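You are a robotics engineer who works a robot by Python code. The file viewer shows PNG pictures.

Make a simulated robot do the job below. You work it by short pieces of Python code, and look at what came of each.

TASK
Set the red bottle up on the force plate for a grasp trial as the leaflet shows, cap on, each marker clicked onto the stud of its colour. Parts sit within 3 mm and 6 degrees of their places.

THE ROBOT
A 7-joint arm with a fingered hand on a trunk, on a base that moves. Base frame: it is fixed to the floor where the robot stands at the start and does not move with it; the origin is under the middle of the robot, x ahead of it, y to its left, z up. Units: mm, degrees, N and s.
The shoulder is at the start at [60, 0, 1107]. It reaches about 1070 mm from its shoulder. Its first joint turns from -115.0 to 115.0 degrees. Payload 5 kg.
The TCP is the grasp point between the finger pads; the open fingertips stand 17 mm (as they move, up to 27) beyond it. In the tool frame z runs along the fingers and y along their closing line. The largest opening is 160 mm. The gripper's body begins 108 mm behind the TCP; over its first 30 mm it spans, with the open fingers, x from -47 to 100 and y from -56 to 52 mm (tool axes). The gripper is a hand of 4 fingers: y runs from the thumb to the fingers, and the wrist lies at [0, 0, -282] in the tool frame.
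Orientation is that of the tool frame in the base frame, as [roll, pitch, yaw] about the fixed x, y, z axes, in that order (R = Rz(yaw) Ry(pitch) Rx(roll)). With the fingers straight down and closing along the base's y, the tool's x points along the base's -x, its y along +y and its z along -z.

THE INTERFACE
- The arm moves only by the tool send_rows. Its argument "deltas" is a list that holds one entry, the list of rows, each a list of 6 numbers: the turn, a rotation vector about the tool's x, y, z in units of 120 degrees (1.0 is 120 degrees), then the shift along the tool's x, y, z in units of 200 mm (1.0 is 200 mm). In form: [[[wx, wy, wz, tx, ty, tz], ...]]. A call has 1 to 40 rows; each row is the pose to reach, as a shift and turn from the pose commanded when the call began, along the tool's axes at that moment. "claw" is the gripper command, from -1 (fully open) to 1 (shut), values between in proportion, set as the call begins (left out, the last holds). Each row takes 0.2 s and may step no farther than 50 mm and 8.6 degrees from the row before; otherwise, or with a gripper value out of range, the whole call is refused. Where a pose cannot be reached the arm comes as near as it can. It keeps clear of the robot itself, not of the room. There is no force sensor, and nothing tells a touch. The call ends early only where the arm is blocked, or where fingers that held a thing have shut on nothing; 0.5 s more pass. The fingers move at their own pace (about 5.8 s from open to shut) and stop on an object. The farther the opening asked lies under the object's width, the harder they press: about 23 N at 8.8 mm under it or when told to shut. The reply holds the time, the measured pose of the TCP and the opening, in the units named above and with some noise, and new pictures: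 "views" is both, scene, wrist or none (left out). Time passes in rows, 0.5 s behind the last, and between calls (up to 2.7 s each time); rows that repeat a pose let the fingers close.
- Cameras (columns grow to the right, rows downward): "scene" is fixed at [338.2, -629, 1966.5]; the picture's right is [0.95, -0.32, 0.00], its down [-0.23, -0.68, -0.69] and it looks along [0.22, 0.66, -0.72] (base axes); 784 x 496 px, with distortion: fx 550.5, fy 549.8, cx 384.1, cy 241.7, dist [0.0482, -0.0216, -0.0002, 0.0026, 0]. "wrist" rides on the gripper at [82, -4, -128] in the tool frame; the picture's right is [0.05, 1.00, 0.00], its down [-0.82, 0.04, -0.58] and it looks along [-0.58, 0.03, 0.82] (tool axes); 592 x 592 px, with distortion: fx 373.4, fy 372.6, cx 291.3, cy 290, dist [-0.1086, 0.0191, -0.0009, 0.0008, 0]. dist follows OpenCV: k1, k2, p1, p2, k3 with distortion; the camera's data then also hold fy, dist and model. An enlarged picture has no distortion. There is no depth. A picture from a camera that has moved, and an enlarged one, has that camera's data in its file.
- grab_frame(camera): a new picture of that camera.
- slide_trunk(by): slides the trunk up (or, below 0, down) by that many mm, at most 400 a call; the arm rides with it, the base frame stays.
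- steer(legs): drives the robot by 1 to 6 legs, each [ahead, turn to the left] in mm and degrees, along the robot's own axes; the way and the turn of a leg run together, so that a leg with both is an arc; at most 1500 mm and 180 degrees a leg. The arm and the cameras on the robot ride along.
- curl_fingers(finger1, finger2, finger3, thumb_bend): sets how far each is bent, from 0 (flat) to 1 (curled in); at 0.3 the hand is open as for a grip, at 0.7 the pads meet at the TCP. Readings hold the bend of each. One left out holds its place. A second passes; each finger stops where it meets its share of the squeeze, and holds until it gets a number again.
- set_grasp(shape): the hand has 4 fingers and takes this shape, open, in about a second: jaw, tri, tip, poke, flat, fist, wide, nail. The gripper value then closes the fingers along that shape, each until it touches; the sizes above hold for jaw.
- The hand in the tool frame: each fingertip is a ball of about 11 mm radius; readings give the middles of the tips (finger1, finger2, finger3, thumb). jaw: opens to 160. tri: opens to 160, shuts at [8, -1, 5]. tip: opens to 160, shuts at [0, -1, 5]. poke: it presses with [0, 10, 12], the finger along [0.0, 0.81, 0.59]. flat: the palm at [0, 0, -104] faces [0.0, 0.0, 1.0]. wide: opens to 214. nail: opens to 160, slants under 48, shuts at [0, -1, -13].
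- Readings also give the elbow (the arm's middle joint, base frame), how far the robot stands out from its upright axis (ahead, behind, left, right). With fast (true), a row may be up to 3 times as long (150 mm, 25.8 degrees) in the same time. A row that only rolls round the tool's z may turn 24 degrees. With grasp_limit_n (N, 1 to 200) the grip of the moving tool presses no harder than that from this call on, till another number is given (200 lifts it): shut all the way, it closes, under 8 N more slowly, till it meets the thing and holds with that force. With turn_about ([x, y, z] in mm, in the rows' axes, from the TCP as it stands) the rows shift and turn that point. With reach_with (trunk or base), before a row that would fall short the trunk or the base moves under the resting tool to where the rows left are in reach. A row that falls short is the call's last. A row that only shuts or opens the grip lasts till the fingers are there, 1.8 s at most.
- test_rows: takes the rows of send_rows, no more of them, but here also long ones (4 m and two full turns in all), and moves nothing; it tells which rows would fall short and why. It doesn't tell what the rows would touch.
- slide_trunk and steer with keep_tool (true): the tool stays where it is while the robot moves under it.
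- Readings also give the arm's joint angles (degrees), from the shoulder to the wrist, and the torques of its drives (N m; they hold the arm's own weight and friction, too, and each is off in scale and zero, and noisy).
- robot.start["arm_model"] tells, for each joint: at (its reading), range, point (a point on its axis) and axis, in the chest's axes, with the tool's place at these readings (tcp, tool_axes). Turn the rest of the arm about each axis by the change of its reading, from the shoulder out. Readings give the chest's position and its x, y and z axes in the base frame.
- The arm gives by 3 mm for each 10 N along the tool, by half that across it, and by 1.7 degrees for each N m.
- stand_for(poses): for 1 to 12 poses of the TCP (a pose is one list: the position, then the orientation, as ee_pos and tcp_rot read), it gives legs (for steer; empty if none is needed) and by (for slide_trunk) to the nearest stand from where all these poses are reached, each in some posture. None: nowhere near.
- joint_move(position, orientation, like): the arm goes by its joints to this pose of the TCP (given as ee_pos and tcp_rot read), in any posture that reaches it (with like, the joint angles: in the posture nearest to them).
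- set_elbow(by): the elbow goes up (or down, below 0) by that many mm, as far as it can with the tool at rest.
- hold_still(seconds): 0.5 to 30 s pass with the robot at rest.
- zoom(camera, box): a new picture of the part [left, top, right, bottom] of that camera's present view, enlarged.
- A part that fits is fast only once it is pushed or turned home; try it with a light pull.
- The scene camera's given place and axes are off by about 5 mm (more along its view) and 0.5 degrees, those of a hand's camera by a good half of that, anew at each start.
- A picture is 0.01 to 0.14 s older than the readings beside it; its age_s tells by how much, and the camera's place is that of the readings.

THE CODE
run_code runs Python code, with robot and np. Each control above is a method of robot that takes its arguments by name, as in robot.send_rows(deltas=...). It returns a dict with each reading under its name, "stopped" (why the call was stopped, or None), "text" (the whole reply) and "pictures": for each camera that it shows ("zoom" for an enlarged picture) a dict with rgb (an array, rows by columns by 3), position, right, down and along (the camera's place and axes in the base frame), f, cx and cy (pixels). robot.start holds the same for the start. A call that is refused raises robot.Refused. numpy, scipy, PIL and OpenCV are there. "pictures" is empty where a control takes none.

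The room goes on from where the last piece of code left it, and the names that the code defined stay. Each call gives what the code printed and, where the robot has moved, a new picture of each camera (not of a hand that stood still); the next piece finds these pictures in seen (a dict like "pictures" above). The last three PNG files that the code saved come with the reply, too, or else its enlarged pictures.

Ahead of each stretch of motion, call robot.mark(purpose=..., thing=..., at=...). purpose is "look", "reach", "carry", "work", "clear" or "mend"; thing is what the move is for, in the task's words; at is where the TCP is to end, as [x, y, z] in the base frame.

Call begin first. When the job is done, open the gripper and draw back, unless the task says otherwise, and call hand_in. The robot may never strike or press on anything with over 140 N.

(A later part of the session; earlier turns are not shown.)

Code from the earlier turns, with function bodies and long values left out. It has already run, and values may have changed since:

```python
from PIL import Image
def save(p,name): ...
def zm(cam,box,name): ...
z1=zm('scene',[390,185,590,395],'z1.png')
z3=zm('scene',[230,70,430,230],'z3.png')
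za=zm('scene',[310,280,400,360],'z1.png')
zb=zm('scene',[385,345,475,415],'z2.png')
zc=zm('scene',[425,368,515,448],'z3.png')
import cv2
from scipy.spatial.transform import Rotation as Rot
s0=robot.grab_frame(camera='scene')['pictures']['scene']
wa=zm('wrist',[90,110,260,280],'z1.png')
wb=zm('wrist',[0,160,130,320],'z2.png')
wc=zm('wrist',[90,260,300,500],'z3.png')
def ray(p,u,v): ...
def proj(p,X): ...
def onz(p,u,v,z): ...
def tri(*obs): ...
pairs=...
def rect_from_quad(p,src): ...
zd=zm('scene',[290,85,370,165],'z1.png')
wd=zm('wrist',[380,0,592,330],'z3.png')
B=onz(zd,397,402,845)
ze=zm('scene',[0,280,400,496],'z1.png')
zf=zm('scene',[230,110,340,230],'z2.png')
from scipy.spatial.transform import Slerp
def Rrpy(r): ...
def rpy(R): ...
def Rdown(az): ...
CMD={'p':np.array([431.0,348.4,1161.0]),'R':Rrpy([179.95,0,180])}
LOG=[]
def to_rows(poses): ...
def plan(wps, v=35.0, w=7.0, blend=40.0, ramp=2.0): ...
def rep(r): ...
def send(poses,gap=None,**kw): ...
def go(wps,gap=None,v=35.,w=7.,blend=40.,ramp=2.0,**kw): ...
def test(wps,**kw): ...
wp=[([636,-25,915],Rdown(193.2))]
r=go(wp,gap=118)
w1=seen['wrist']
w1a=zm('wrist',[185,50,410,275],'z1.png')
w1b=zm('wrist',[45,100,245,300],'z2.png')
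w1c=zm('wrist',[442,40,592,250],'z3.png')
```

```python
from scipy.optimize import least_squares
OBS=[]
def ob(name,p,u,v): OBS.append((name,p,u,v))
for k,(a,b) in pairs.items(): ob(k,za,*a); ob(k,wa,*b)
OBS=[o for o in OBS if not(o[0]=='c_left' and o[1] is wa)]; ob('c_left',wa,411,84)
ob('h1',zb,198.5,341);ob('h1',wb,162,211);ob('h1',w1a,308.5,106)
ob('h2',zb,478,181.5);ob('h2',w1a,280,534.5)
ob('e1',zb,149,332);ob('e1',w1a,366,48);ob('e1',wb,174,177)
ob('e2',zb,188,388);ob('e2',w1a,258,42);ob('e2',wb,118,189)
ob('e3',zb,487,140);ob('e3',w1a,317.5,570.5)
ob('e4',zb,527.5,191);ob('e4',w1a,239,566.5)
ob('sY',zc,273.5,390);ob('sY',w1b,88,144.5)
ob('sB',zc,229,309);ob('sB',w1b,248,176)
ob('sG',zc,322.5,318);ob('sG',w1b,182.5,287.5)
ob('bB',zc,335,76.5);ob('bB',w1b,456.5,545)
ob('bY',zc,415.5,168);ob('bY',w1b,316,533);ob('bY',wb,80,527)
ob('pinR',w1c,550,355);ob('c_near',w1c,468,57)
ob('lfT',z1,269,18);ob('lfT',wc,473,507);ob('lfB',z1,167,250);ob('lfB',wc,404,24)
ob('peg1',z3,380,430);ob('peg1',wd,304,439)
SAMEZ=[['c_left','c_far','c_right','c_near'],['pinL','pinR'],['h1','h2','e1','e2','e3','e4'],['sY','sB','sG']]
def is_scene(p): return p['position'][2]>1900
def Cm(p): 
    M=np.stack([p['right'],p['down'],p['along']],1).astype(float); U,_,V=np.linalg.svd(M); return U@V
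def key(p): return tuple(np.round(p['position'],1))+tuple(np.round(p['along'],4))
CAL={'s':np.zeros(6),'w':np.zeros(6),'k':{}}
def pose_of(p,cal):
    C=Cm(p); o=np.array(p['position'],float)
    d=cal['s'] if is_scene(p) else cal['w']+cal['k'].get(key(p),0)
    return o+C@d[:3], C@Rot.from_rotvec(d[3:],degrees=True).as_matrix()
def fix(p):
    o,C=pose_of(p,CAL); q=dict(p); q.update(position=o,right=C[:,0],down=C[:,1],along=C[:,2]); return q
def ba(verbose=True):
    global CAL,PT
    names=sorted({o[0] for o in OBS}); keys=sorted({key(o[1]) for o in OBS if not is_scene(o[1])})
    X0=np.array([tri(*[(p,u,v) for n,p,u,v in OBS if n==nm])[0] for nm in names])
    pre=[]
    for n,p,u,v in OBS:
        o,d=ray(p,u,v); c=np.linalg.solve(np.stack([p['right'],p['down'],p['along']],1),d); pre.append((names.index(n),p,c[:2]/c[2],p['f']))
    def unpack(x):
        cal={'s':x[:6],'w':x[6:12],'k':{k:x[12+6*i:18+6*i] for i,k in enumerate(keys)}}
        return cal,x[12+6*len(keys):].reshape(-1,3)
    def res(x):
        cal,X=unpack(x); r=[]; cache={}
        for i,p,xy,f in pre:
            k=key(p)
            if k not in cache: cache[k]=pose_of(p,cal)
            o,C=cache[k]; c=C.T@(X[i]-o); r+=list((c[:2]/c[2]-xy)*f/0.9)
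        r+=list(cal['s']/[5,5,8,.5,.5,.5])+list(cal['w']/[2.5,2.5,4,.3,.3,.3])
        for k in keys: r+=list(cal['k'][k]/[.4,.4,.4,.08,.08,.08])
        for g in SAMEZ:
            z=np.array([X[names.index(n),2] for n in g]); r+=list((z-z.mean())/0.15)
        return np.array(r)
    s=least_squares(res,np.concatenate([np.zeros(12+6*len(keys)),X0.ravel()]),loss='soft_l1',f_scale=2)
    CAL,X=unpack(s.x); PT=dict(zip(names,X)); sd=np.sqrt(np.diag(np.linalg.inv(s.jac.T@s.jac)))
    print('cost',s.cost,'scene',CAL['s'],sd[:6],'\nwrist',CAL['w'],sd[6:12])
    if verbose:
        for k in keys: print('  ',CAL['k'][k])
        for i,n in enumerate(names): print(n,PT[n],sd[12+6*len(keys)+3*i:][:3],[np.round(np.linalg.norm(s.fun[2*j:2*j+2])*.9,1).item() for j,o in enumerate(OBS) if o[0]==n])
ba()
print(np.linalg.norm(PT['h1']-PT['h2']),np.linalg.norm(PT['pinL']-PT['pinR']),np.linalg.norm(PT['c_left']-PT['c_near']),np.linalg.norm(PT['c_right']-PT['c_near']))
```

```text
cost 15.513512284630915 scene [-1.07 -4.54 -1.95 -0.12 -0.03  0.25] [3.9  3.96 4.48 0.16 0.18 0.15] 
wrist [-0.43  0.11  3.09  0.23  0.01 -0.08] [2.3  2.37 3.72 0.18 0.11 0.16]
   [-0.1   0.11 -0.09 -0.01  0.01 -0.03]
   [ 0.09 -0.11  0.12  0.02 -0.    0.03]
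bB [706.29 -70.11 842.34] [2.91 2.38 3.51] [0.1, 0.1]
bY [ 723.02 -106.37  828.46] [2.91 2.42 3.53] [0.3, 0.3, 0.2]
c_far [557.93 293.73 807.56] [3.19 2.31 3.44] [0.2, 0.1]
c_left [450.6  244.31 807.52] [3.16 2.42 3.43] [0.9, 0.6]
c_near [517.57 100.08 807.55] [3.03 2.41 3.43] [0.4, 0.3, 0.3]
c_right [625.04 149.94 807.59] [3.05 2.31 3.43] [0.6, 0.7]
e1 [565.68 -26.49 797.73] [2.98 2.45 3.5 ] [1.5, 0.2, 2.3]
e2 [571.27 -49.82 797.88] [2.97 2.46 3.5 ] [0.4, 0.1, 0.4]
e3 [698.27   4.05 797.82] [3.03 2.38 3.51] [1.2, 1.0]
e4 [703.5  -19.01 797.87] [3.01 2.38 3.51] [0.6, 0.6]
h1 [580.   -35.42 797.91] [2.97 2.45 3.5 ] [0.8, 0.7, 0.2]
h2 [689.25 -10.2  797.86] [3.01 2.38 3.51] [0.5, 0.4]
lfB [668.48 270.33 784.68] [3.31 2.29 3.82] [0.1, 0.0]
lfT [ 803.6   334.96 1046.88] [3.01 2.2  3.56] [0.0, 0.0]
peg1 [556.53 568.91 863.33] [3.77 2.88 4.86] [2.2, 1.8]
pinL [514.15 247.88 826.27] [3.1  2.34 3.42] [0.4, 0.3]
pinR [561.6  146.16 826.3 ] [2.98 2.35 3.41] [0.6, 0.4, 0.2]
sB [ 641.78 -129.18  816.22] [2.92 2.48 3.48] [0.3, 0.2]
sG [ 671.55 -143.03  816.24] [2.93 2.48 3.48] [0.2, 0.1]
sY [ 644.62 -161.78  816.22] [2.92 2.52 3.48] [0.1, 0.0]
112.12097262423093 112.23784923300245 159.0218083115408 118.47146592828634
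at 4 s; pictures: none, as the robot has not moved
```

```python
def circ(c,r,n=120):
    a=np.linspace(0,2*np.pi,n); return np.array(c)+np.stack([r*np.cos(a),r*np.sin(a),0*a],1)
def overlay(p,curves,name,gain=1.5,scale=1,fixit=True):
    im=np.clip(np.asarray(p['rgb'])*gain,0,255).astype('uint8').copy()
    if scale!=1: im=cv2.resize(im,None,fx=scale,fy=scale,interpolation=cv2.INTER_CUBIC)
    q=fix(p) if fixit else p
    for c in curves:
        for u,v in proj(q,c):
            if abs(u)<5000 and abs(v)<5000: cv2.circle(im,(int(round((u+.5)*scale-.5)),int(round((v+.5)*scale-.5))),1,(0,255,255),-1)
    Image.fromarray(im).save(name)
Hc=(PT['h1']+PT['h2'])/2
pts=[(w1a,133,362),(w1a,454,365),(w1a,298,206),(w1a,288,519),(zb,224,225),(zb,464,230),(zb,341,121.5),(zb,345,334)]
f=lambda x:[np.linalg.norm(onz(fix(p),u,v,x[2])[:2]-x[:2])-x[3] for p,u,v in pts]
s=least_squares(f,[*Hc[:2],825,39]); print(s.x,s.fun,Hc)
print('ear low corner',[proj(fix(zb),PT['e2']-[0,0,h]) for h in (10,12,14)])
overlay(zb,[circ(s.x[:3],s.x[3]),circ([*s.x[:2],786],s.x[3]),[PT['e2']-[0,0,12]]],'z1.png')
```

```text
[634.59 -22.85 820.16  39.  ] [ 0.04 -0.01 -0.02 -0.19  0.07  0.18  0.03 -0.11] [634.62 -22.81 797.89]
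ear low corner [array([[187.63, 403.32]]), array([[187.51, 406.3 ]]), array([[187.39, 409.27]])]
at 4 s; pictures: z1.png
```

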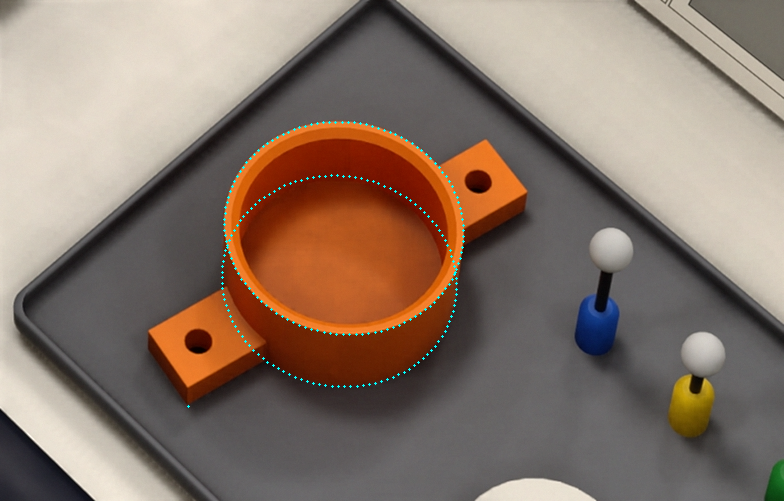

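```python
robot.mark(purpose='reach',thing='orange holder',at=[634.5,-21.2,814])
r=go([([634.5,-21.2,814],Rdown(193.0))],gap=98,v=28,views='wrist')
w2=r['pictures']['wrist']
w2a=zm('wrist',[130,40,460,430],'z1.png')
def hold(n=1,gap=None,**kw): return send([(CMD['p'],CMD['R'])]*n,gap,**kw)
r=hold(1,gap=0,grasp_limit_n=18)
print(r['text'])
```

```text
t 5.4 stopped None ee [635.4, -20.6, 827.3] [-177.2, 0.6, -167.2] err [ 0.9  0.6 13.3] [-2.6  -1.21 -0.21] gap 97.8
   tips [[30.1, 58.7, 6.2], [0.1, 59.3, 5.7], [-29.8, 58.7, 5.8], [0.2, -63.1, 2.9]] q [11.5, 41.5, 14.2, 97.9, -30.8, 48.6, -102.9] tq [-0.6, -13.36, 0.52, -1.06, 1.08, -0.06, -0.3]
t 9.5 stopped None ee [638.0, -21.2, 826.9] [-177.0, 0.4, -167.1] err [ 3.5  0.  12.9] [-2.83 -1.06 -0.11] gap 46.7
   tips [[30.1, 1.0, 2.8], [-0.1, 19.5, 6.4], [-29.7, 17.2, 6.2], [0.5, -56.6, 3.0]] q [11.3, 41.5, 14.0, 97.8, -31.0, 48.7, -102.8] tq [-2.6, -13.18, 1.93, -1.08, 1.37, 0.41, -0.18]
time_s: 9.5
ee_pos: [638.0, -21.2, 826.9]
tcp_rot: [-177.0, 0.4, -167.1]
finger_gap: 46.7
shape: jaw
bend: [0.74, 0.65, 0.67, 0.5]
fingertips: [[30.1, 1.0, 2.8], [-0.1, 19.5, 6.4], [-29.7, 17.2, 6.2], [0.5, -56.6, 3.0]]
joint angles: [11.3, 41.5, 14.0, 97.8, -31.0, 48.7, -102.8]
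joint torques: [-2.6, -13.18, 1.93, -1.08, 1.37, 0.41, -0.18]
elbow: [343.3, -48.0, 1370.8]
joints allow a turn about the tool's z of: [360.0, -80.0]
trunk travel left (down, up): [-716.0, 274.0]
robot x, y, heading: [-3.4, -1.0, -0.3]
stands out: [691.0, 302.0, 345.0, 345.0]
chest position: [-1.3, -0.9, 1106.5]
chest axes: [[1.0, -0.0001, 0.0017], [0.0001, 1.0, -0.0002], [-0.0017, 0.0002, 1.0]]
at 10 s; pictures: scene, wrist, z1.png
```

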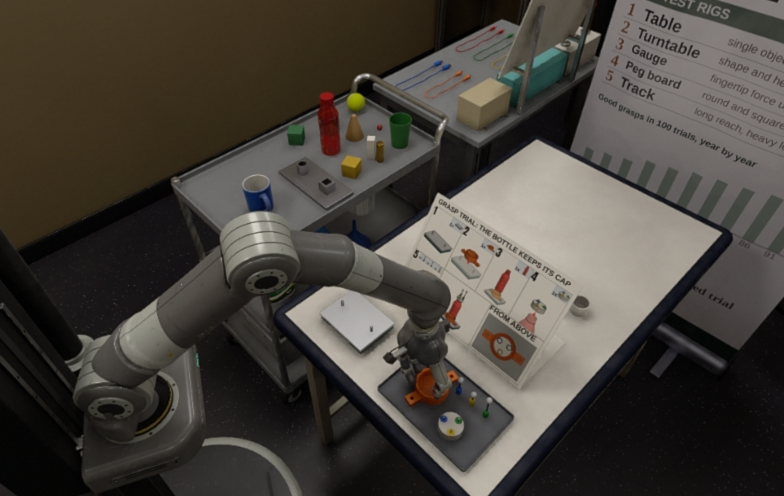

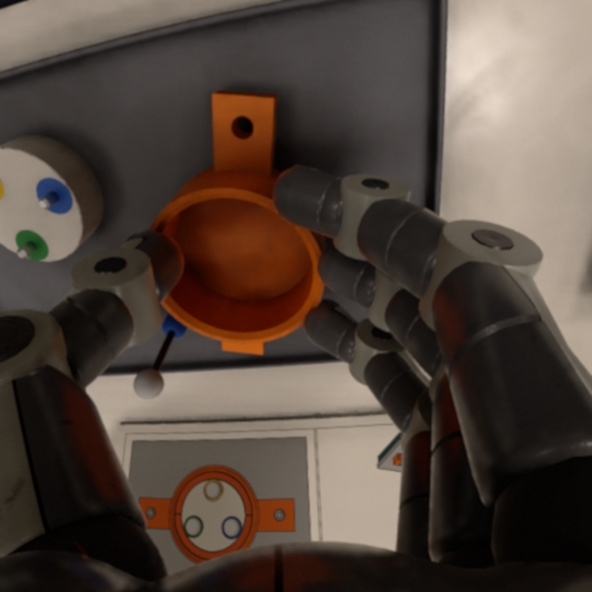

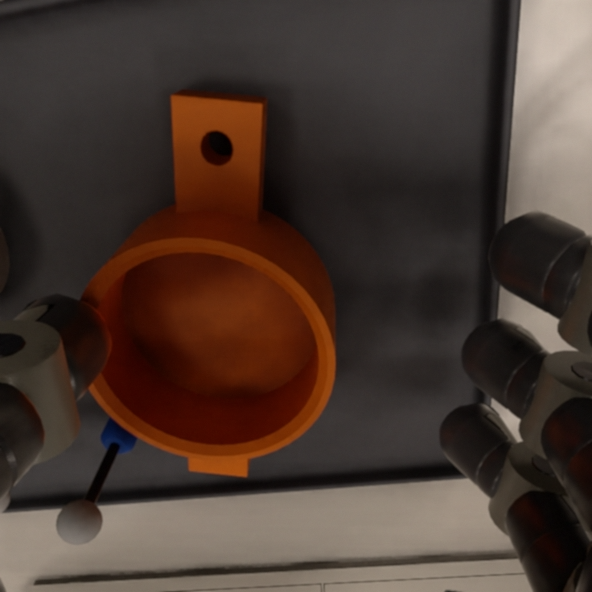

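```python
w3=seen['wrist']
zg=zm('scene',[385,345,475,415],'z1.png')
Rm=Rrpy(r['tcp_rot']); tips=np.array(r['ee_pos'])+np.array(r['fingertips'])@Rm.T
print(tips)
overlay(zg,[circ([634.6,-22.8,820.2],39),tips,[PT[k] for k in ('bB','bY','h1','h2')]],'z1.png',gain=2)
overlay(w2,[circ([634.6,-22.8,820.2],39),[PT[k] for k in ('bB','bY','h1','h2','sB','sG','sY')]],'z2.png',gain=2,scale=1.5)
overlay(w3,[circ([634.6,-22.8,820.2],39),tips,[PT[k] for k in ('bB','bY','h1','h2','sB','sG','sY')]],'z3.png',gain=2,scale=1.5)
```

```text
[[608.49 -27.08 823.84]
 [633.88  -2.51 819.49]
 [663.24   1.87 820.02]
 [650.17 -76.56 826.86]]
at 10 s; pictures: z1.png, z2.png, z3.png
```

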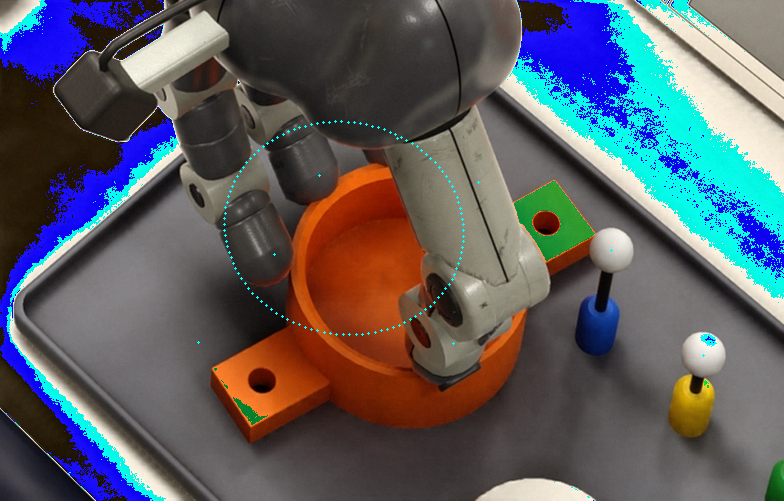

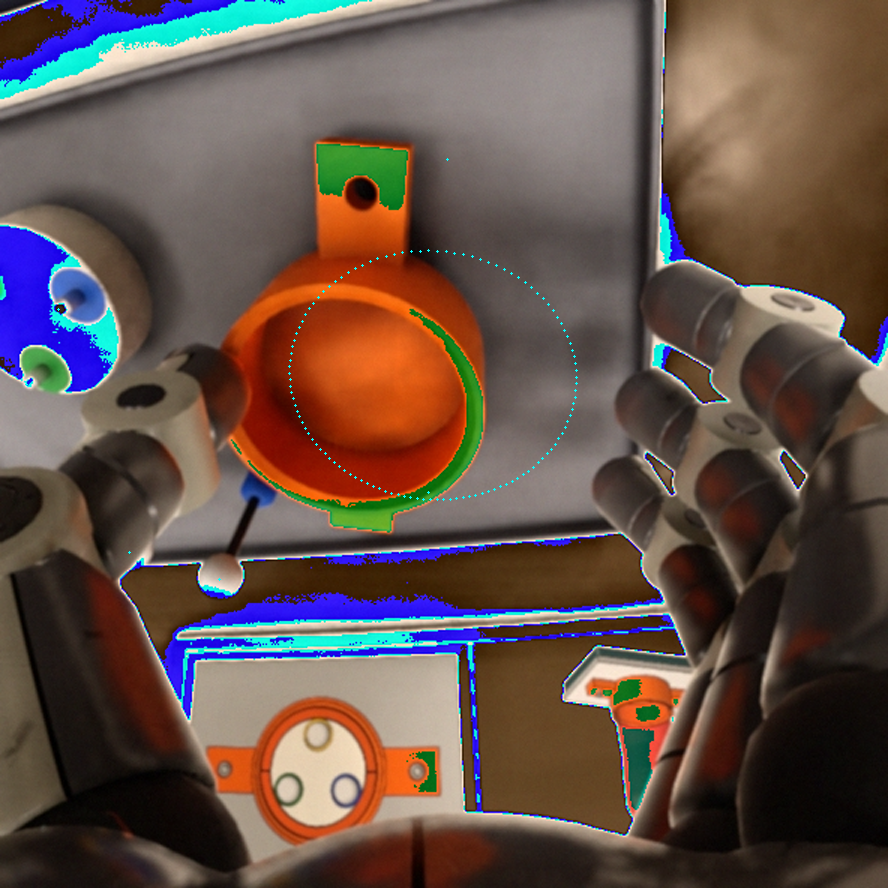

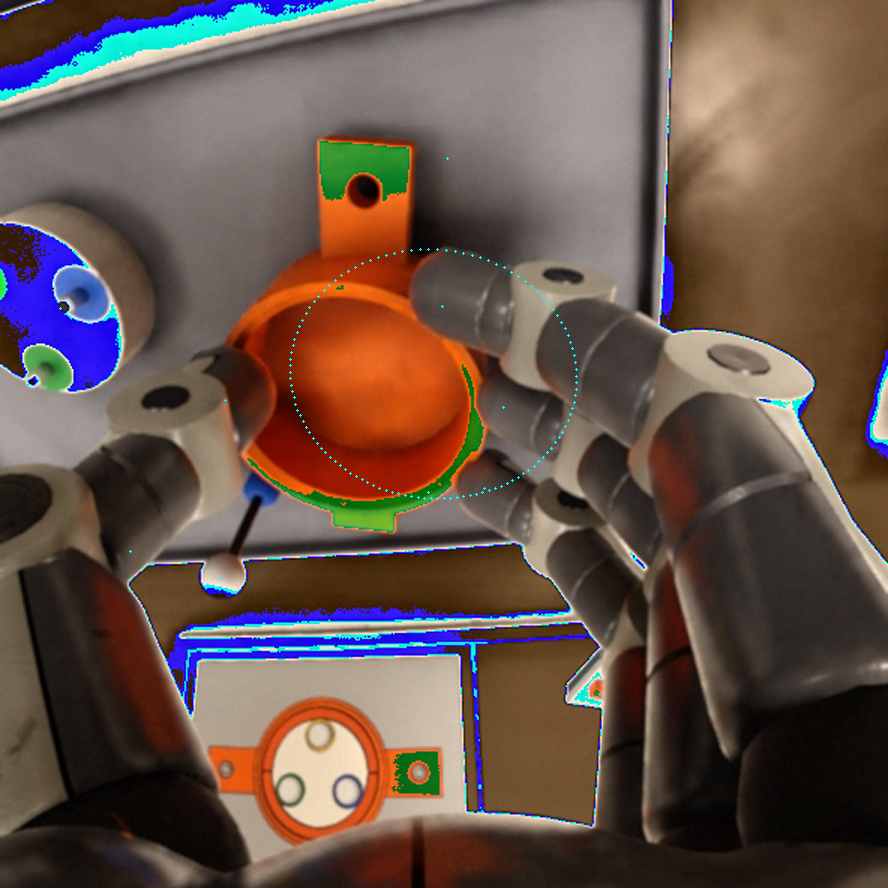

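```python
def overlay(p,curves,name,gain=1.5,scale=1,fixit=True):
    im=np.clip(np.asarray(p['rgb']).astype(float)*gain,0,255).astype('uint8').copy()
    if scale!=1: im=cv2.resize(im,None,fx=scale,fy=scale,interpolation=cv2.INTER_CUBIC)
    q=fix(p) if fixit else p
    for c in curves:
        for u,v in proj(q,c):
            if abs(u)<5000 and abs(v)<5000: cv2.circle(im,(int(round((u+.5)*scale-.5)),int(round((v+.5)*scale-.5))),1,(0,255,255),-1)
    Image.fromarray(im).save(name)
a=onz(fix(zg),262,380,797.9); b=onz(fix(zg),546,222.5,797.9)
Hc=(a+b)/2; ang=np.degrees(np.arctan2(*(a-b)[1::-1]))%360
print(a,b,Hc,ang,np.linalg.norm(a-b))
Rg=Rdown(ang); pg=np.array([*Hc[:2],846])+Rg@[0,1.7,0]
robot.mark(purpose='mend',thing='orange holder',at=list(pg))
ps=[(CMD['p'],CMD['R'])]+plan([([635,-22,843],CMD['R']),(pg,Rg)],v=6,blend=12)
print(len(ps))
r=send(ps,gap=104)
zh=zm('scene',[385,345,475,415],'z1.png')
overlay(zh,[circ([*Hc[:2],820.2],39),[a,b]],'z1.png')
```

```text
[594.82 -54.76 797.9 ] [704.5  -31.75 797.9 ] [649.66 -43.25 797.9 ] 191.85173936814712 112.07216520055552
12
t 13.2 stopped None ee [647.7, -42.3, 845.4] [179.9, 0.0, -167.9] err [-1.61 -0.71 -0.6 ] [0.1  0.02 0.25] gap 103.4
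   tips [[29.4, 62.1, 6.0], [-0.3, 61.9, 6.7], [-29.9, 62.2, 5.5], [-0.2, -64.7, 4.2]] q [16.1, 41.7, 16.3, 93.9, -29.3, 54.3, -109.9] tq [-1.02, -31.79, 2.42, -9.86, 0.12, 0.26, -0.05]
at 13 s; pictures: scene, wrist, z1.png
```

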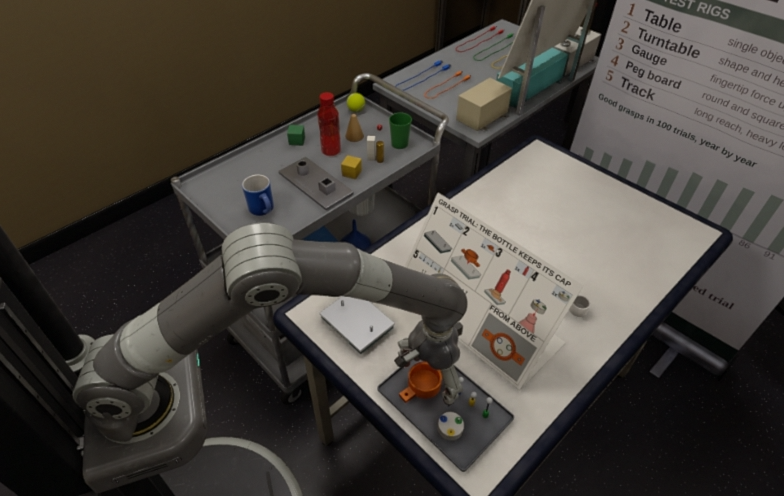

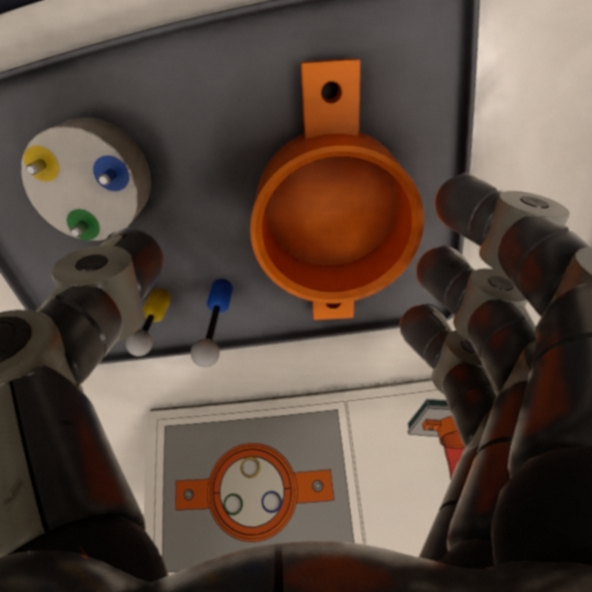

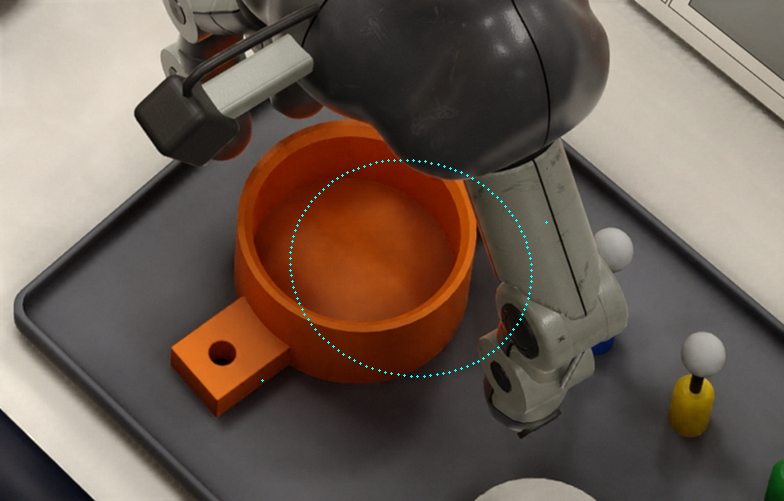

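```python
w4=seen['wrist']
w4a=zm('wrist',[195,50,475,330],'z1.png')
w4b=zm('wrist',[10,110,270,370],'z2.png')
```

```text
at 13 s; pictures: z1.png, z2.png
```

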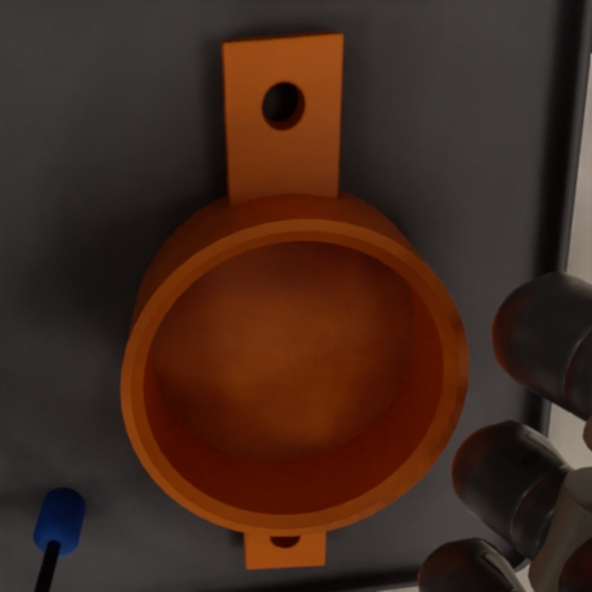

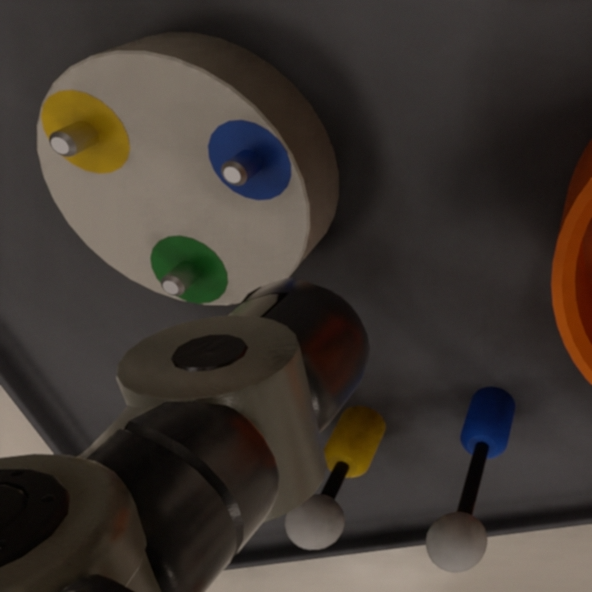

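```python
ob('sY',w4b,59,145);ob('sB',w4b,232,174.5);ob('sG',w4b,170,287.5);ob('bB',w4b,456.5,542);ob('bY',w4b,314.5,522)
ba(False)
q=fix(w4a)
c=[onz(q,u,v,PT['h1'][2]) for u,v in [(222,43),(344,34),(246,569),(325,566)]]
a=(c[0]+c[1])/2;b=(c[2]+c[3])/2
Hc=(a+b)/2; ang=np.degrees(np.arctan2(*(a-b)[1::-1]))%360
print(Hc,ang,np.linalg.norm(a-b),onz(q,283.5,105.5,PT['h1'][2]),onz(fix(zh),222,353,PT['h1'][2]))
Rg=Rdown(ang); pg=np.array([*Hc[:2],814.5])+Rg@[0,1.5,0]+[0.8,0.4,0]
robot.mark(purpose='reach',thing='orange holder',at=list(pg))
r=go([(pg+[0,0,29],Rg),(pg,Rg)],v=9,blend=10)
zi=zm('scene',[385,345,475,415],'z1.png')
overlay(zi,[circ([*Hc[:2],PT['h1'][2]+22.3],39),[a,b]],'z1.png')
```

```text
cost 16.325846080573683 scene [-1.1  -4.62 -1.25 -0.12 -0.01  0.25] [3.9  3.96 4.32 0.16 0.18 0.14] 
wrist [-0.49  0.29  3.36  0.21  0.03 -0.07] [2.3  2.35 3.74 0.16 0.11 0.16]
[639.23 -23.16 798.03] 199.10310133745207 135.87755078671753 [586.11 -41.48 798.03] [586.25 -41.39 798.03]
t 15.1 stopped None ee [640.5, -21.0, 813.5] [180.0, 0.1, -161.1] err [ 0.97  0.34 -1.  ] [ 0.03 -0.09 -0.2 ] gap 103.4
   tips [[29.4, 62.1, 6.0], [-0.3, 61.9, 6.7], [-29.9, 62.2, 5.5], [-0.2, -64.7, 4.2]] q [14.9, 43.9, 17.2, 96.1, -30.6, 49.6, -111.1] tq [-1.45, -31.17, 3.03, -9.08, 0.12, 0.24, -0.03]
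at 15 s; pictures: scene, wrist, z1.png
```

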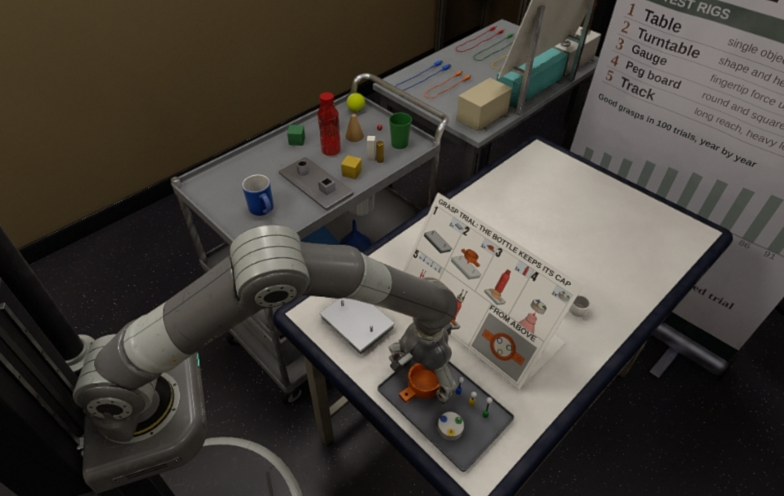

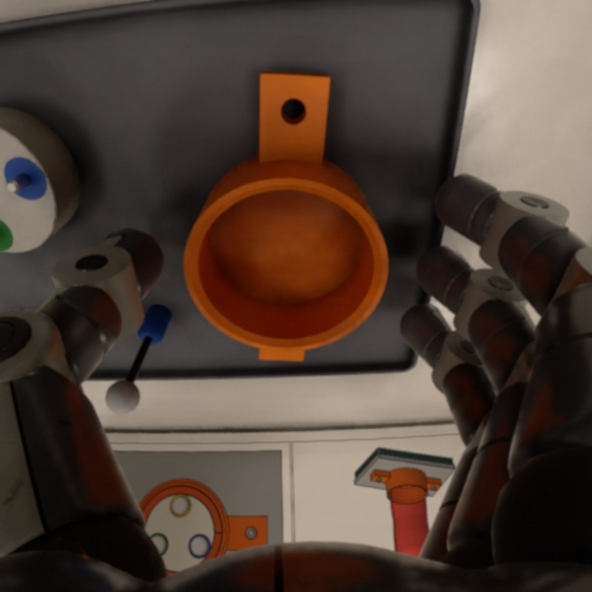

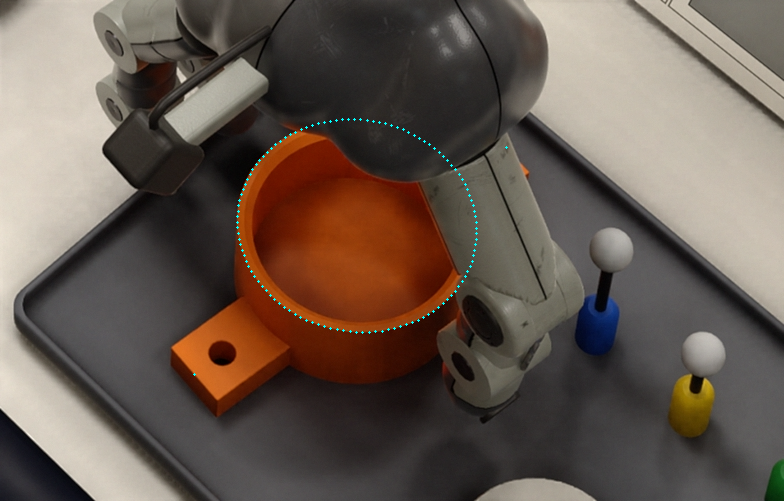

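```python
w5=seen['wrist']
w5a=zm('wrist',[130,50,450,370],'z2.png')
robot.mark(purpose='reach',thing='orange holder',at=list(CMD['p']))
r=hold(1,gap=0,grasp_limit_n=18)
w6a=zm('wrist',[130,50,450,370],'z1.png')
```

```text
t 18.2 stopped None ee [640.4, -20.8, 813.2] [180.0, 0.2, -161.1] err [ 0.87  0.54 -1.3 ] [ 0.07 -0.19 -0.2 ] gap 64.4
   tips [[30.2, 30.8, 6.6], [0.2, 42.8, 6.3], [-30.3, 31.8, 5.9], [-0.2, -53.3, 3.5]] q [14.9, 43.9, 17.2, 96.2, -30.6, 49.5, -111.1] tq [-0.59, -32.19, 3.33, -8.97, 0.16, 0.24, -0.07]
at 18 s; pictures: scene, wrist, z2.png, z1.png
```

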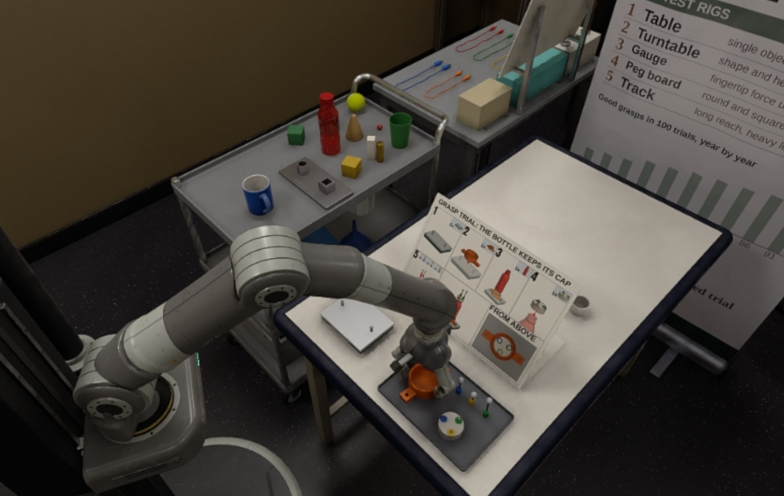

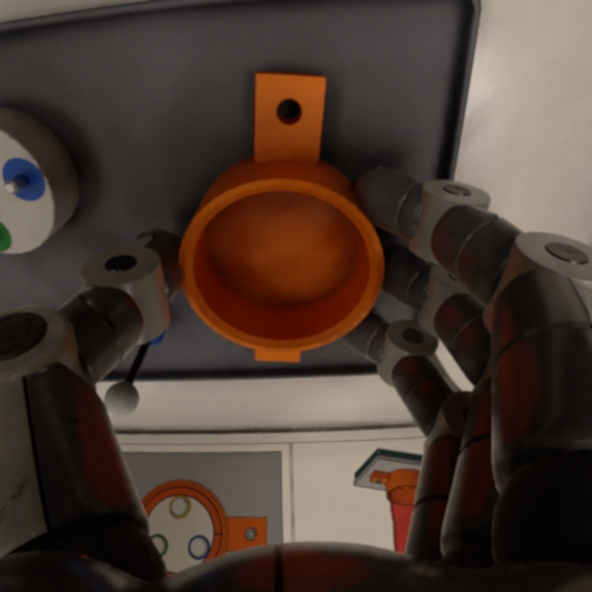

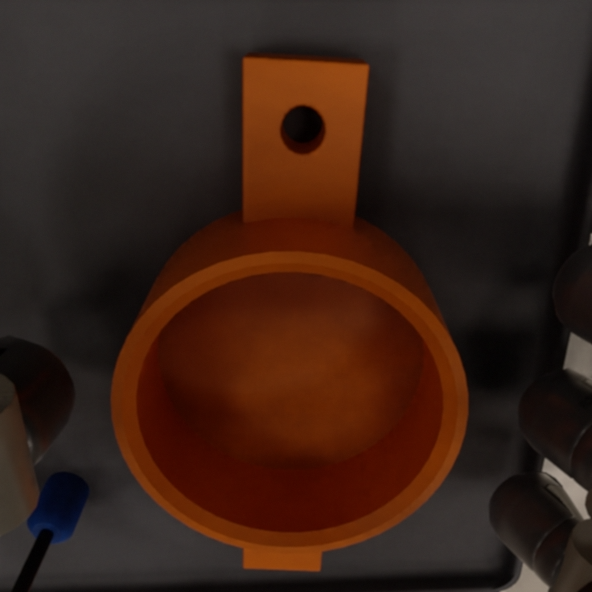

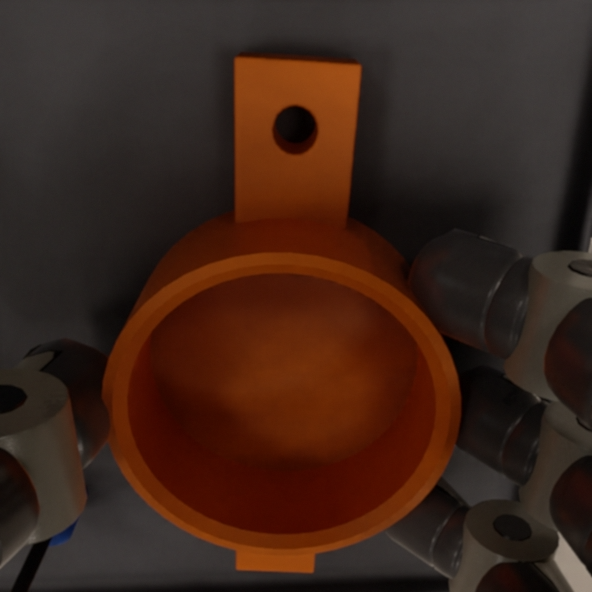

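```python
Pc=(PT['pinL']+PT['pinR'])/2; pang=np.degrees(np.arctan2(*(PT['pinL']-PT['pinR'])[1::-1]))
Rp=Rdown(pang); pp=np.array([*Pc[:2],862])-Rp@[0.5,-4.3,0]
print(Pc,pang,pp)
wp=[(CMD['p']+[0,0,70],CMD['R']),(pp+[0,0,25],Rp),(pp,Rp)]
test(wp,v=25)
robot.mark(purpose='carry',thing='orange holder',at=list(pp))
r=go(wp,v=25)
w7=seen['wrist']
w7a=zm('wrist',[130,50,450,370],'z1.png')
w7b=zm('wrist',[220,30,360,170],'z2.png')
zj=zm('scene',[310,280,400,360],'z3.png')
```

```text
[538.24 197.14 826.43] 115.00371172577267 [542.35 198.5  862.  ]
18 every row is in reach
fingertips at the last pose, as now bent (base frame): [[558.0, 239.0, 856.0], [581.0, 217.0, 856.0], [584.0, 185.0, 856.0], [494.0, 176.0, 858.0]]
t 22.3 stopped None ee [543.4, 198.3, 861.1] [179.7, -0.1, 115.1] err [ 1.05 -0.2  -0.9 ] [ 0.22 -0.23  0.1 ] gap 64.3
   tips [[30.2, 30.8, 6.6], [0.2, 42.8, 6.3], [-29.2, 32.3, 7.2], [-0.2, -53.3, 3.5]] q [-19.3, 31.5, 3.7, 108.1, -15.2, 46.9, -12.7] tq [-0.79, -28.84, 0.18, -9.79, 0.16, 0.18, -0.13]
at 22 s; pictures: scene, wrist, z1.png, z2.png, z3.png
```

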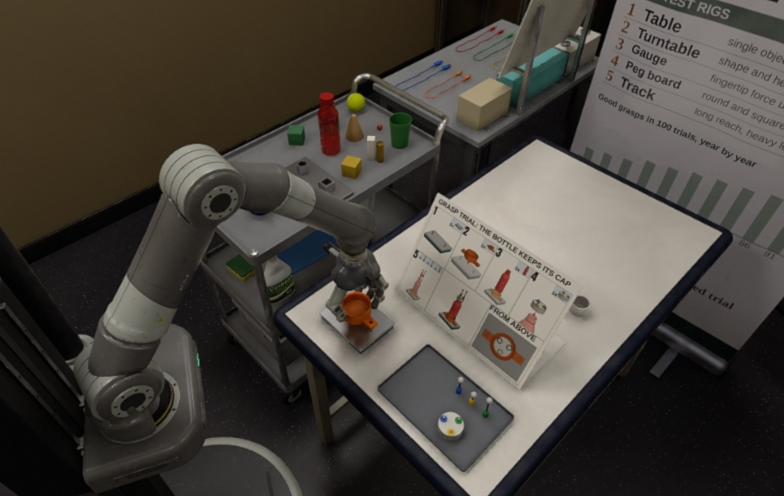

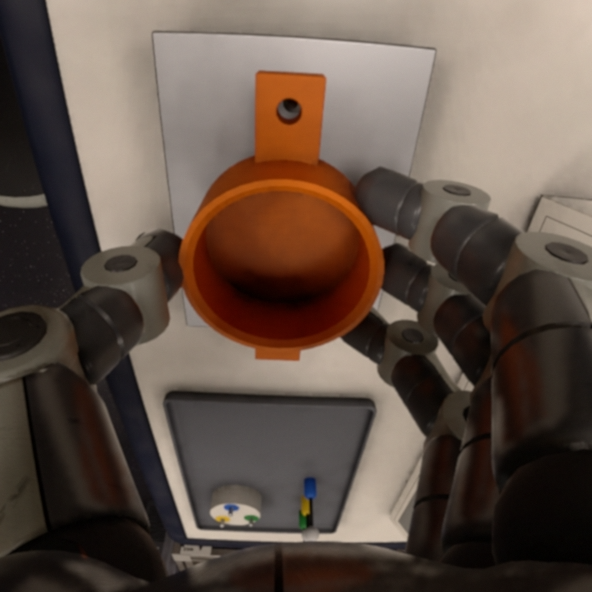

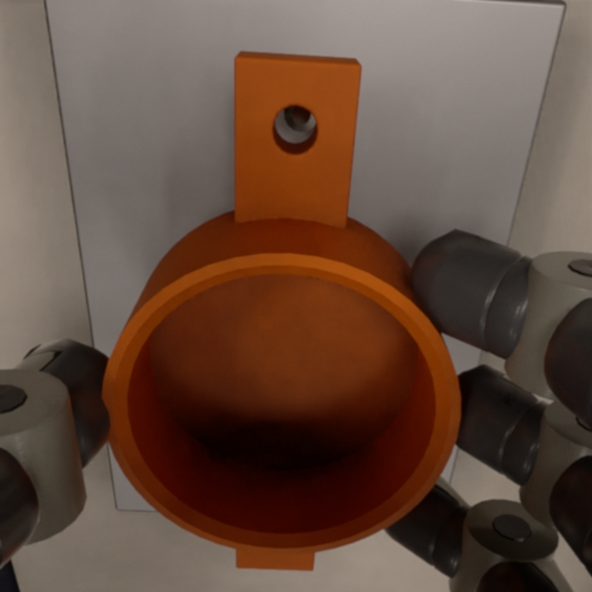

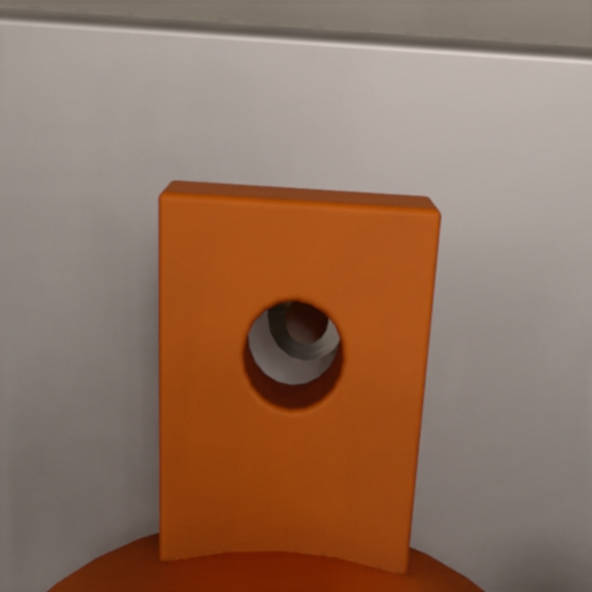

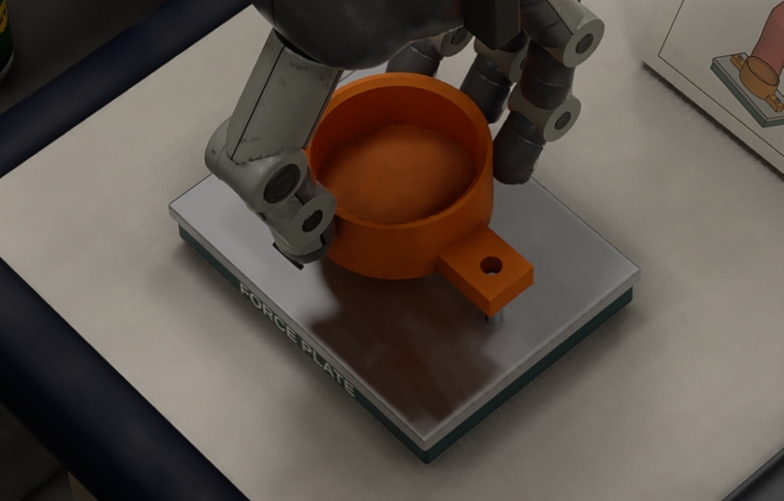

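```python
ob('pinL',w7b,306,321);ob('c_far',w7a,564,3);ob('c_left',w7,153,32);ob('c_near',w7a,116.5,509.5)
ob('E3',w7a,236.5,567.5);ob('E3',zj,489,301.5);ob('E4',w7a,313,570);ob('E4',zj,533.5,267)
ba()
zt=(PT['E3'][2]+PT['E4'][2])/2
q=fix(w7a);qb=fix(w7b)
def holder_model(x):
    R=Rot.from_rotvec(x[3:6],degrees=True).as_matrix()@Rdown(115); return lambda v: x[:3]+np.array(v)@R.T
hobs=[(w7b,294,354,[56,0,0]),(w7b,160,195,[68,-12,0]),(w7b,440.5,213.5,[68,12,0]),(w7a,236.5,567.5,[-68,-12,0]),(w7a,313,570,[-68,12,0]),(zj,489,301.5,[-68,-12,0]),(zj,533.5,267,[-68,12,0]),(zj,491,266,[-56,0,0])]
f=lambda x:np.concatenate([proj(fix(p),holder_model(x)(X))[0]-[u,v] for p,u,v,X in hobs])
s=least_squares(f,[*Pc[:2],846,0,0,0]); print(s.x,s.fun)
m=holder_model(s.x); print(m([56,0,10])-PT['pinL'],m([-56,0,10])-PT['pinR'])
```

```text
cost 2940.2400821785104 scene [-2.21 -5.24 -0.51 -0.08  0.05  0.34] [3.72 3.91 3.25 0.15 0.15 0.14] 
wrist [ 0.25 -0.1   2.16 -0.11 -0.16 -0.03] [0.7  1.85 2.61 0.14 0.11 0.15]
   [-0.07 -0.02  0.1   0.07  0.09  0.01]
   [-0.01  0.2  -0.25 -0.03 -0.    0.01]
   [ 0.37  0.17 -0.49  0.05  0.07  0.07]
   [ -0.35  -0.62   0.96  -0.07 -72.56  -0.12]
   [ 0.06  0.14 -0.04 -0.03  0.01  0.  ]
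E3 [555.3  130.69 846.7 ] [0.58 0.73 3.16] [0.4, 0.6]
E4 [576.82 140.67 846.57] [0.57 0.69 3.17] [0.1, 0.1]
bB [706.12 -69.53 844.43] [0.83 0.62 3.22] [0.4, 0.1, 0.3]
bY [ 722.61 -105.76  830.97] [0.86 0.67 3.23] [0.4, 0.5, 0.9, 0.3]
c_far [558.59 293.97 809.87] [0.66 0.67 3.19] [0.7, 0.5, 0.6]
c_left [451.51 245.19 809.93] [0.66 0.88 3.19] [1.5, 0.3, 393.8]
c_near [518.2  100.72 809.74] [0.58 0.74 3.18] [0.5, 0.7, 1.0, 0.9]
c_right [625.55 150.32 809.91] [0.63 0.64 3.19] [0.7, 0.9]
e1 [565.91 -25.62 800.05] [0.67 0.71 3.22] [1.5, 0.2, 2.4]
e2 [571.42 -48.89 800.2 ] [0.7  0.71 3.21] [0.2, 0.1, 0.4]
e3 [698.38   4.64 800.15] [0.69 0.65 3.22] [1.4, 1.0]
e4 [703.55 -18.42 800.2 ] [0.72 0.63 3.22] [0.8, 0.8]
h1 [580.16 -34.55 800.23] [0.68 0.69 3.21] [0.8, 0.8, 0.2]
h2 [689.32  -9.6  800.19] [0.7  0.63 3.22] [0.6, 0.6]
lfB [669.23 270.39 787.37] [1.14 0.79 3.6 ] [0.1, 0.1]
lfT [ 804.13  334.55 1049.17] [1.39 0.86 3.37] [0.3, 0.1]
peg1 [557.96 568.76 865.45] [1.75 2.16 4.67] [2.3, 2.0]
pinL [515.17 248.34 828.36] [0.59 0.72 3.18] [0.4, 0.6, 0.2]
pinR [562.13 146.67 828.39] [0.55 0.68 3.18] [0.6, 0.4, 0.1]
sB [ 641.57 -128.19  818.37] [0.82 0.71 3.19] [0.3, 0.3, 0.4]
sG [ 671.31 -142.18  818.41] [0.86 0.72 3.19] [0.2, 0.3, 0.3]
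sY [ 644.3  -160.84  818.39] [0.89 0.77 3.19] [0.3, 0.5, 0.4]
[537.88 196.58 845.82  -0.63   0.15  -0.21] [-0.32  2.49  0.37 -1.66  0.08 -2.25 -0.95  1.34  0.03  1.53  1.68  1.61
  1.84  1.52  1.46  1.79]
[-0.8  -1.03  6.96] [-0.8  -1.04  7.93]
at 22 s; pictures: none, as the robot has not moved
```

```python
OBS=[o for o in OBS if o[1] is not w7]
w7c=zm('wrist',[130,10,230,110],'z1.png')
w7=robot.grab_frame(camera='wrist')['pictures']['wrist']
w7d=zm('wrist',[190,430,350,560],'z2.png')
ba()
s=least_squares(f,[*Pc[:2],846,0,0,0]); print(s.x,s.fun)
m=holder_model(s.x); print(m([56,0,10])-PT['pinL'],m([-56,0,10])-PT['pinR'])
```

```text
cost 17.40714516526136 scene [-1.11 -4.96 -1.26 -0.13  0.    0.27] [3.64 3.87 3.26 0.15 0.15 0.13] 
wrist [-0.65  0.29  3.55  0.17  0.03 -0.04] [0.67 1.89 2.69 0.14 0.1  0.14]
   [-0.1   0.1  -0.09 -0.    0.01 -0.04]
   [-0.    0.05 -0.07 -0.01 -0.01  0.01]
   [ 0.17 -0.07  0.09  0.03 -0.    0.01]
   [-0.08 -0.07  0.1   0.    0.    0.01]
E3 [555.35 130.08 844.62] [0.57 0.71 3.25] [0.4, 0.5]
E4 [576.88 140.09 844.5 ] [0.56 0.68 3.25] [0.0, 0.0]
bB [706.88 -69.96 842.18] [0.82 0.6  3.31] [0.2, 0.2, 0.1]
bY [ 723.58 -106.22  828.35] [0.84 0.65 3.31] [0.4, 0.3, 0.2, 0.0]
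c_far [558.6  293.89 807.38] [0.65 0.66 3.27] [0.3, 0.5, 0.3]
c_left [451.37 244.44 807.34] [0.65 0.87 3.27] [0.8, 0.5]
c_near [518.2  100.32 807.36] [0.57 0.72 3.26] [0.6, 0.2, 0.3, 0.5]
c_right [625.76 150.03 807.42] [0.62 0.63 3.27] [0.6, 0.8]
e1 [566.31 -26.29 797.58] [0.66 0.69 3.29] [1.5, 0.2, 2.3]
e2 [571.89 -49.61 797.73] [0.69 0.69 3.29] [0.4, 0.1, 0.3]
e3 [698.94   4.22 797.67] [0.68 0.64 3.3 ] [1.3, 1.0]
e4 [704.15 -18.85 797.72] [0.71 0.62 3.3 ] [0.6, 0.6]
h1 [580.63 -35.22 797.76] [0.67 0.67 3.29] [0.9, 0.7, 0.2]
h2 [689.9  -10.04 797.71] [0.68 0.62 3.3 ] [0.5, 0.5]
lfB [669.28 270.37 784.61] [1.13 0.78 3.68] [0.0, 0.0]
lfT [ 804.23  334.78 1046.95] [1.37 0.84 3.45] [0.1, 0.0]
peg1 [557.52 569.13 862.98] [1.71 2.12 4.66] [2.1, 1.8]
pinL [514.97 247.79 826.26] [0.58 0.71 3.26] [0.4, 0.7, 0.2]
pinR [562.25 146.28 826.29] [0.55 0.67 3.26] [0.5, 0.3, 0.2]
sB [ 642.34 -128.92  816.1 ] [0.81 0.69 3.27] [0.4, 0.3, 0.4]
sG [ 672.13 -142.83  816.13] [0.84 0.7  3.27] [0.1, 0.2, 0.2]
sY [ 645.13 -161.64  816.13] [0.87 0.75 3.27] [0.1, 0.6, 0.5]
[537.74 196.06 844.12  -0.31   0.16  -0.08] [-0.3   2.47  0.51 -1.47 -0.09 -2.14 -0.84  1.08  0.09  1.26  1.42  1.4
  1.48  1.25  1.15  1.48]
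[-0.85 -1.    7.65] [-0.94 -1.06  8.04]
at 22 s; pictures: z1.png, z2.png
```

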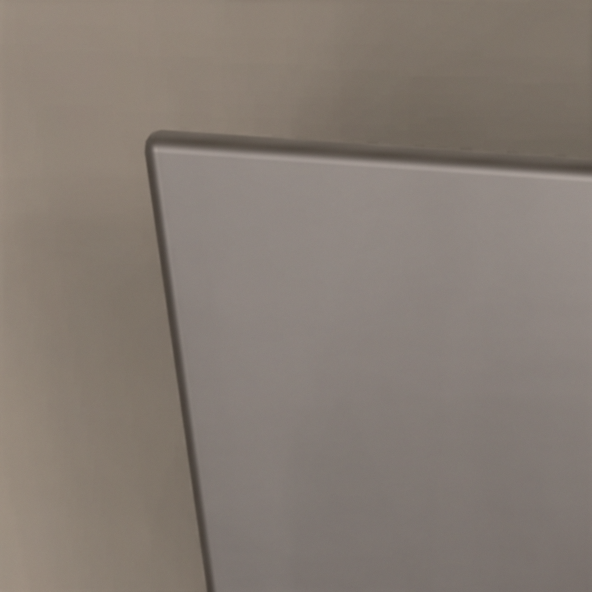

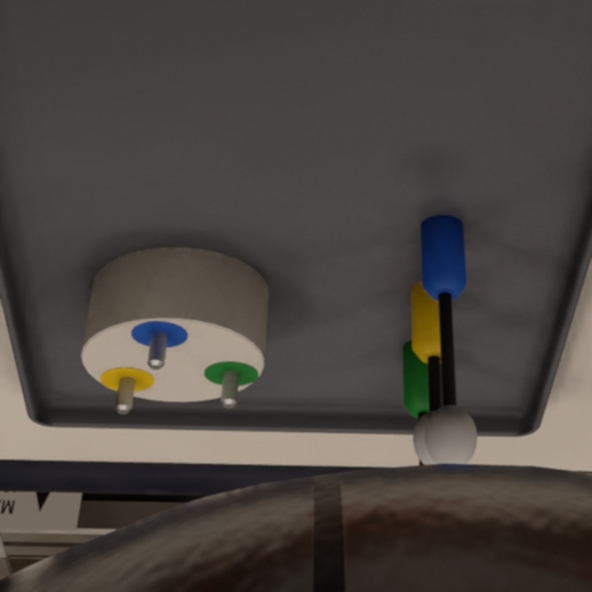

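```python
ob('sB',w7d,156,363);ob('sY',w7d,124,409);ob('sG',w7d,229,403);ob('c_left',w7c,151,146)
p0=CMD['p']+[0.9,1.0,0]; Rp=Rot.from_rotvec([0.25,-0.1,0.05],degrees=True).as_matrix()@CMD['R']
robot.mark(purpose='carry',thing='orange holder',at=list(p0-[0,0,29]))
r=send([(p0-[0,0,d],Rp) for d in (3,6,9,12,16,21,26,29)])
w8b=zm('wrist',[220,30,360,170],'z2.png')
zk=zm('scene',[310,280,400,360],'z3.png')
```

```text
t 24.3 stopped None ee [542.6, 199.5, 835.1] [179.6, -0.1, 115.1] err [-0.65 -0.    2.1 ] [ 0.01 -0.22  0.05] gap 64.0
   tips [[30.2, 30.8, 6.6], [0.2, 42.8, 6.3], [-29.2, 32.3, 7.2], [-0.2, -53.3, 3.5]] q [-19.5, 34.3, 3.6, 108.1, -14.6, 43.4, -11.3] tq [0.54, -24.08, -1.27, -6.77, -0.11, 0.46, -0.2]
at 24 s; pictures: scene, wrist, z2.png, z3.png
```

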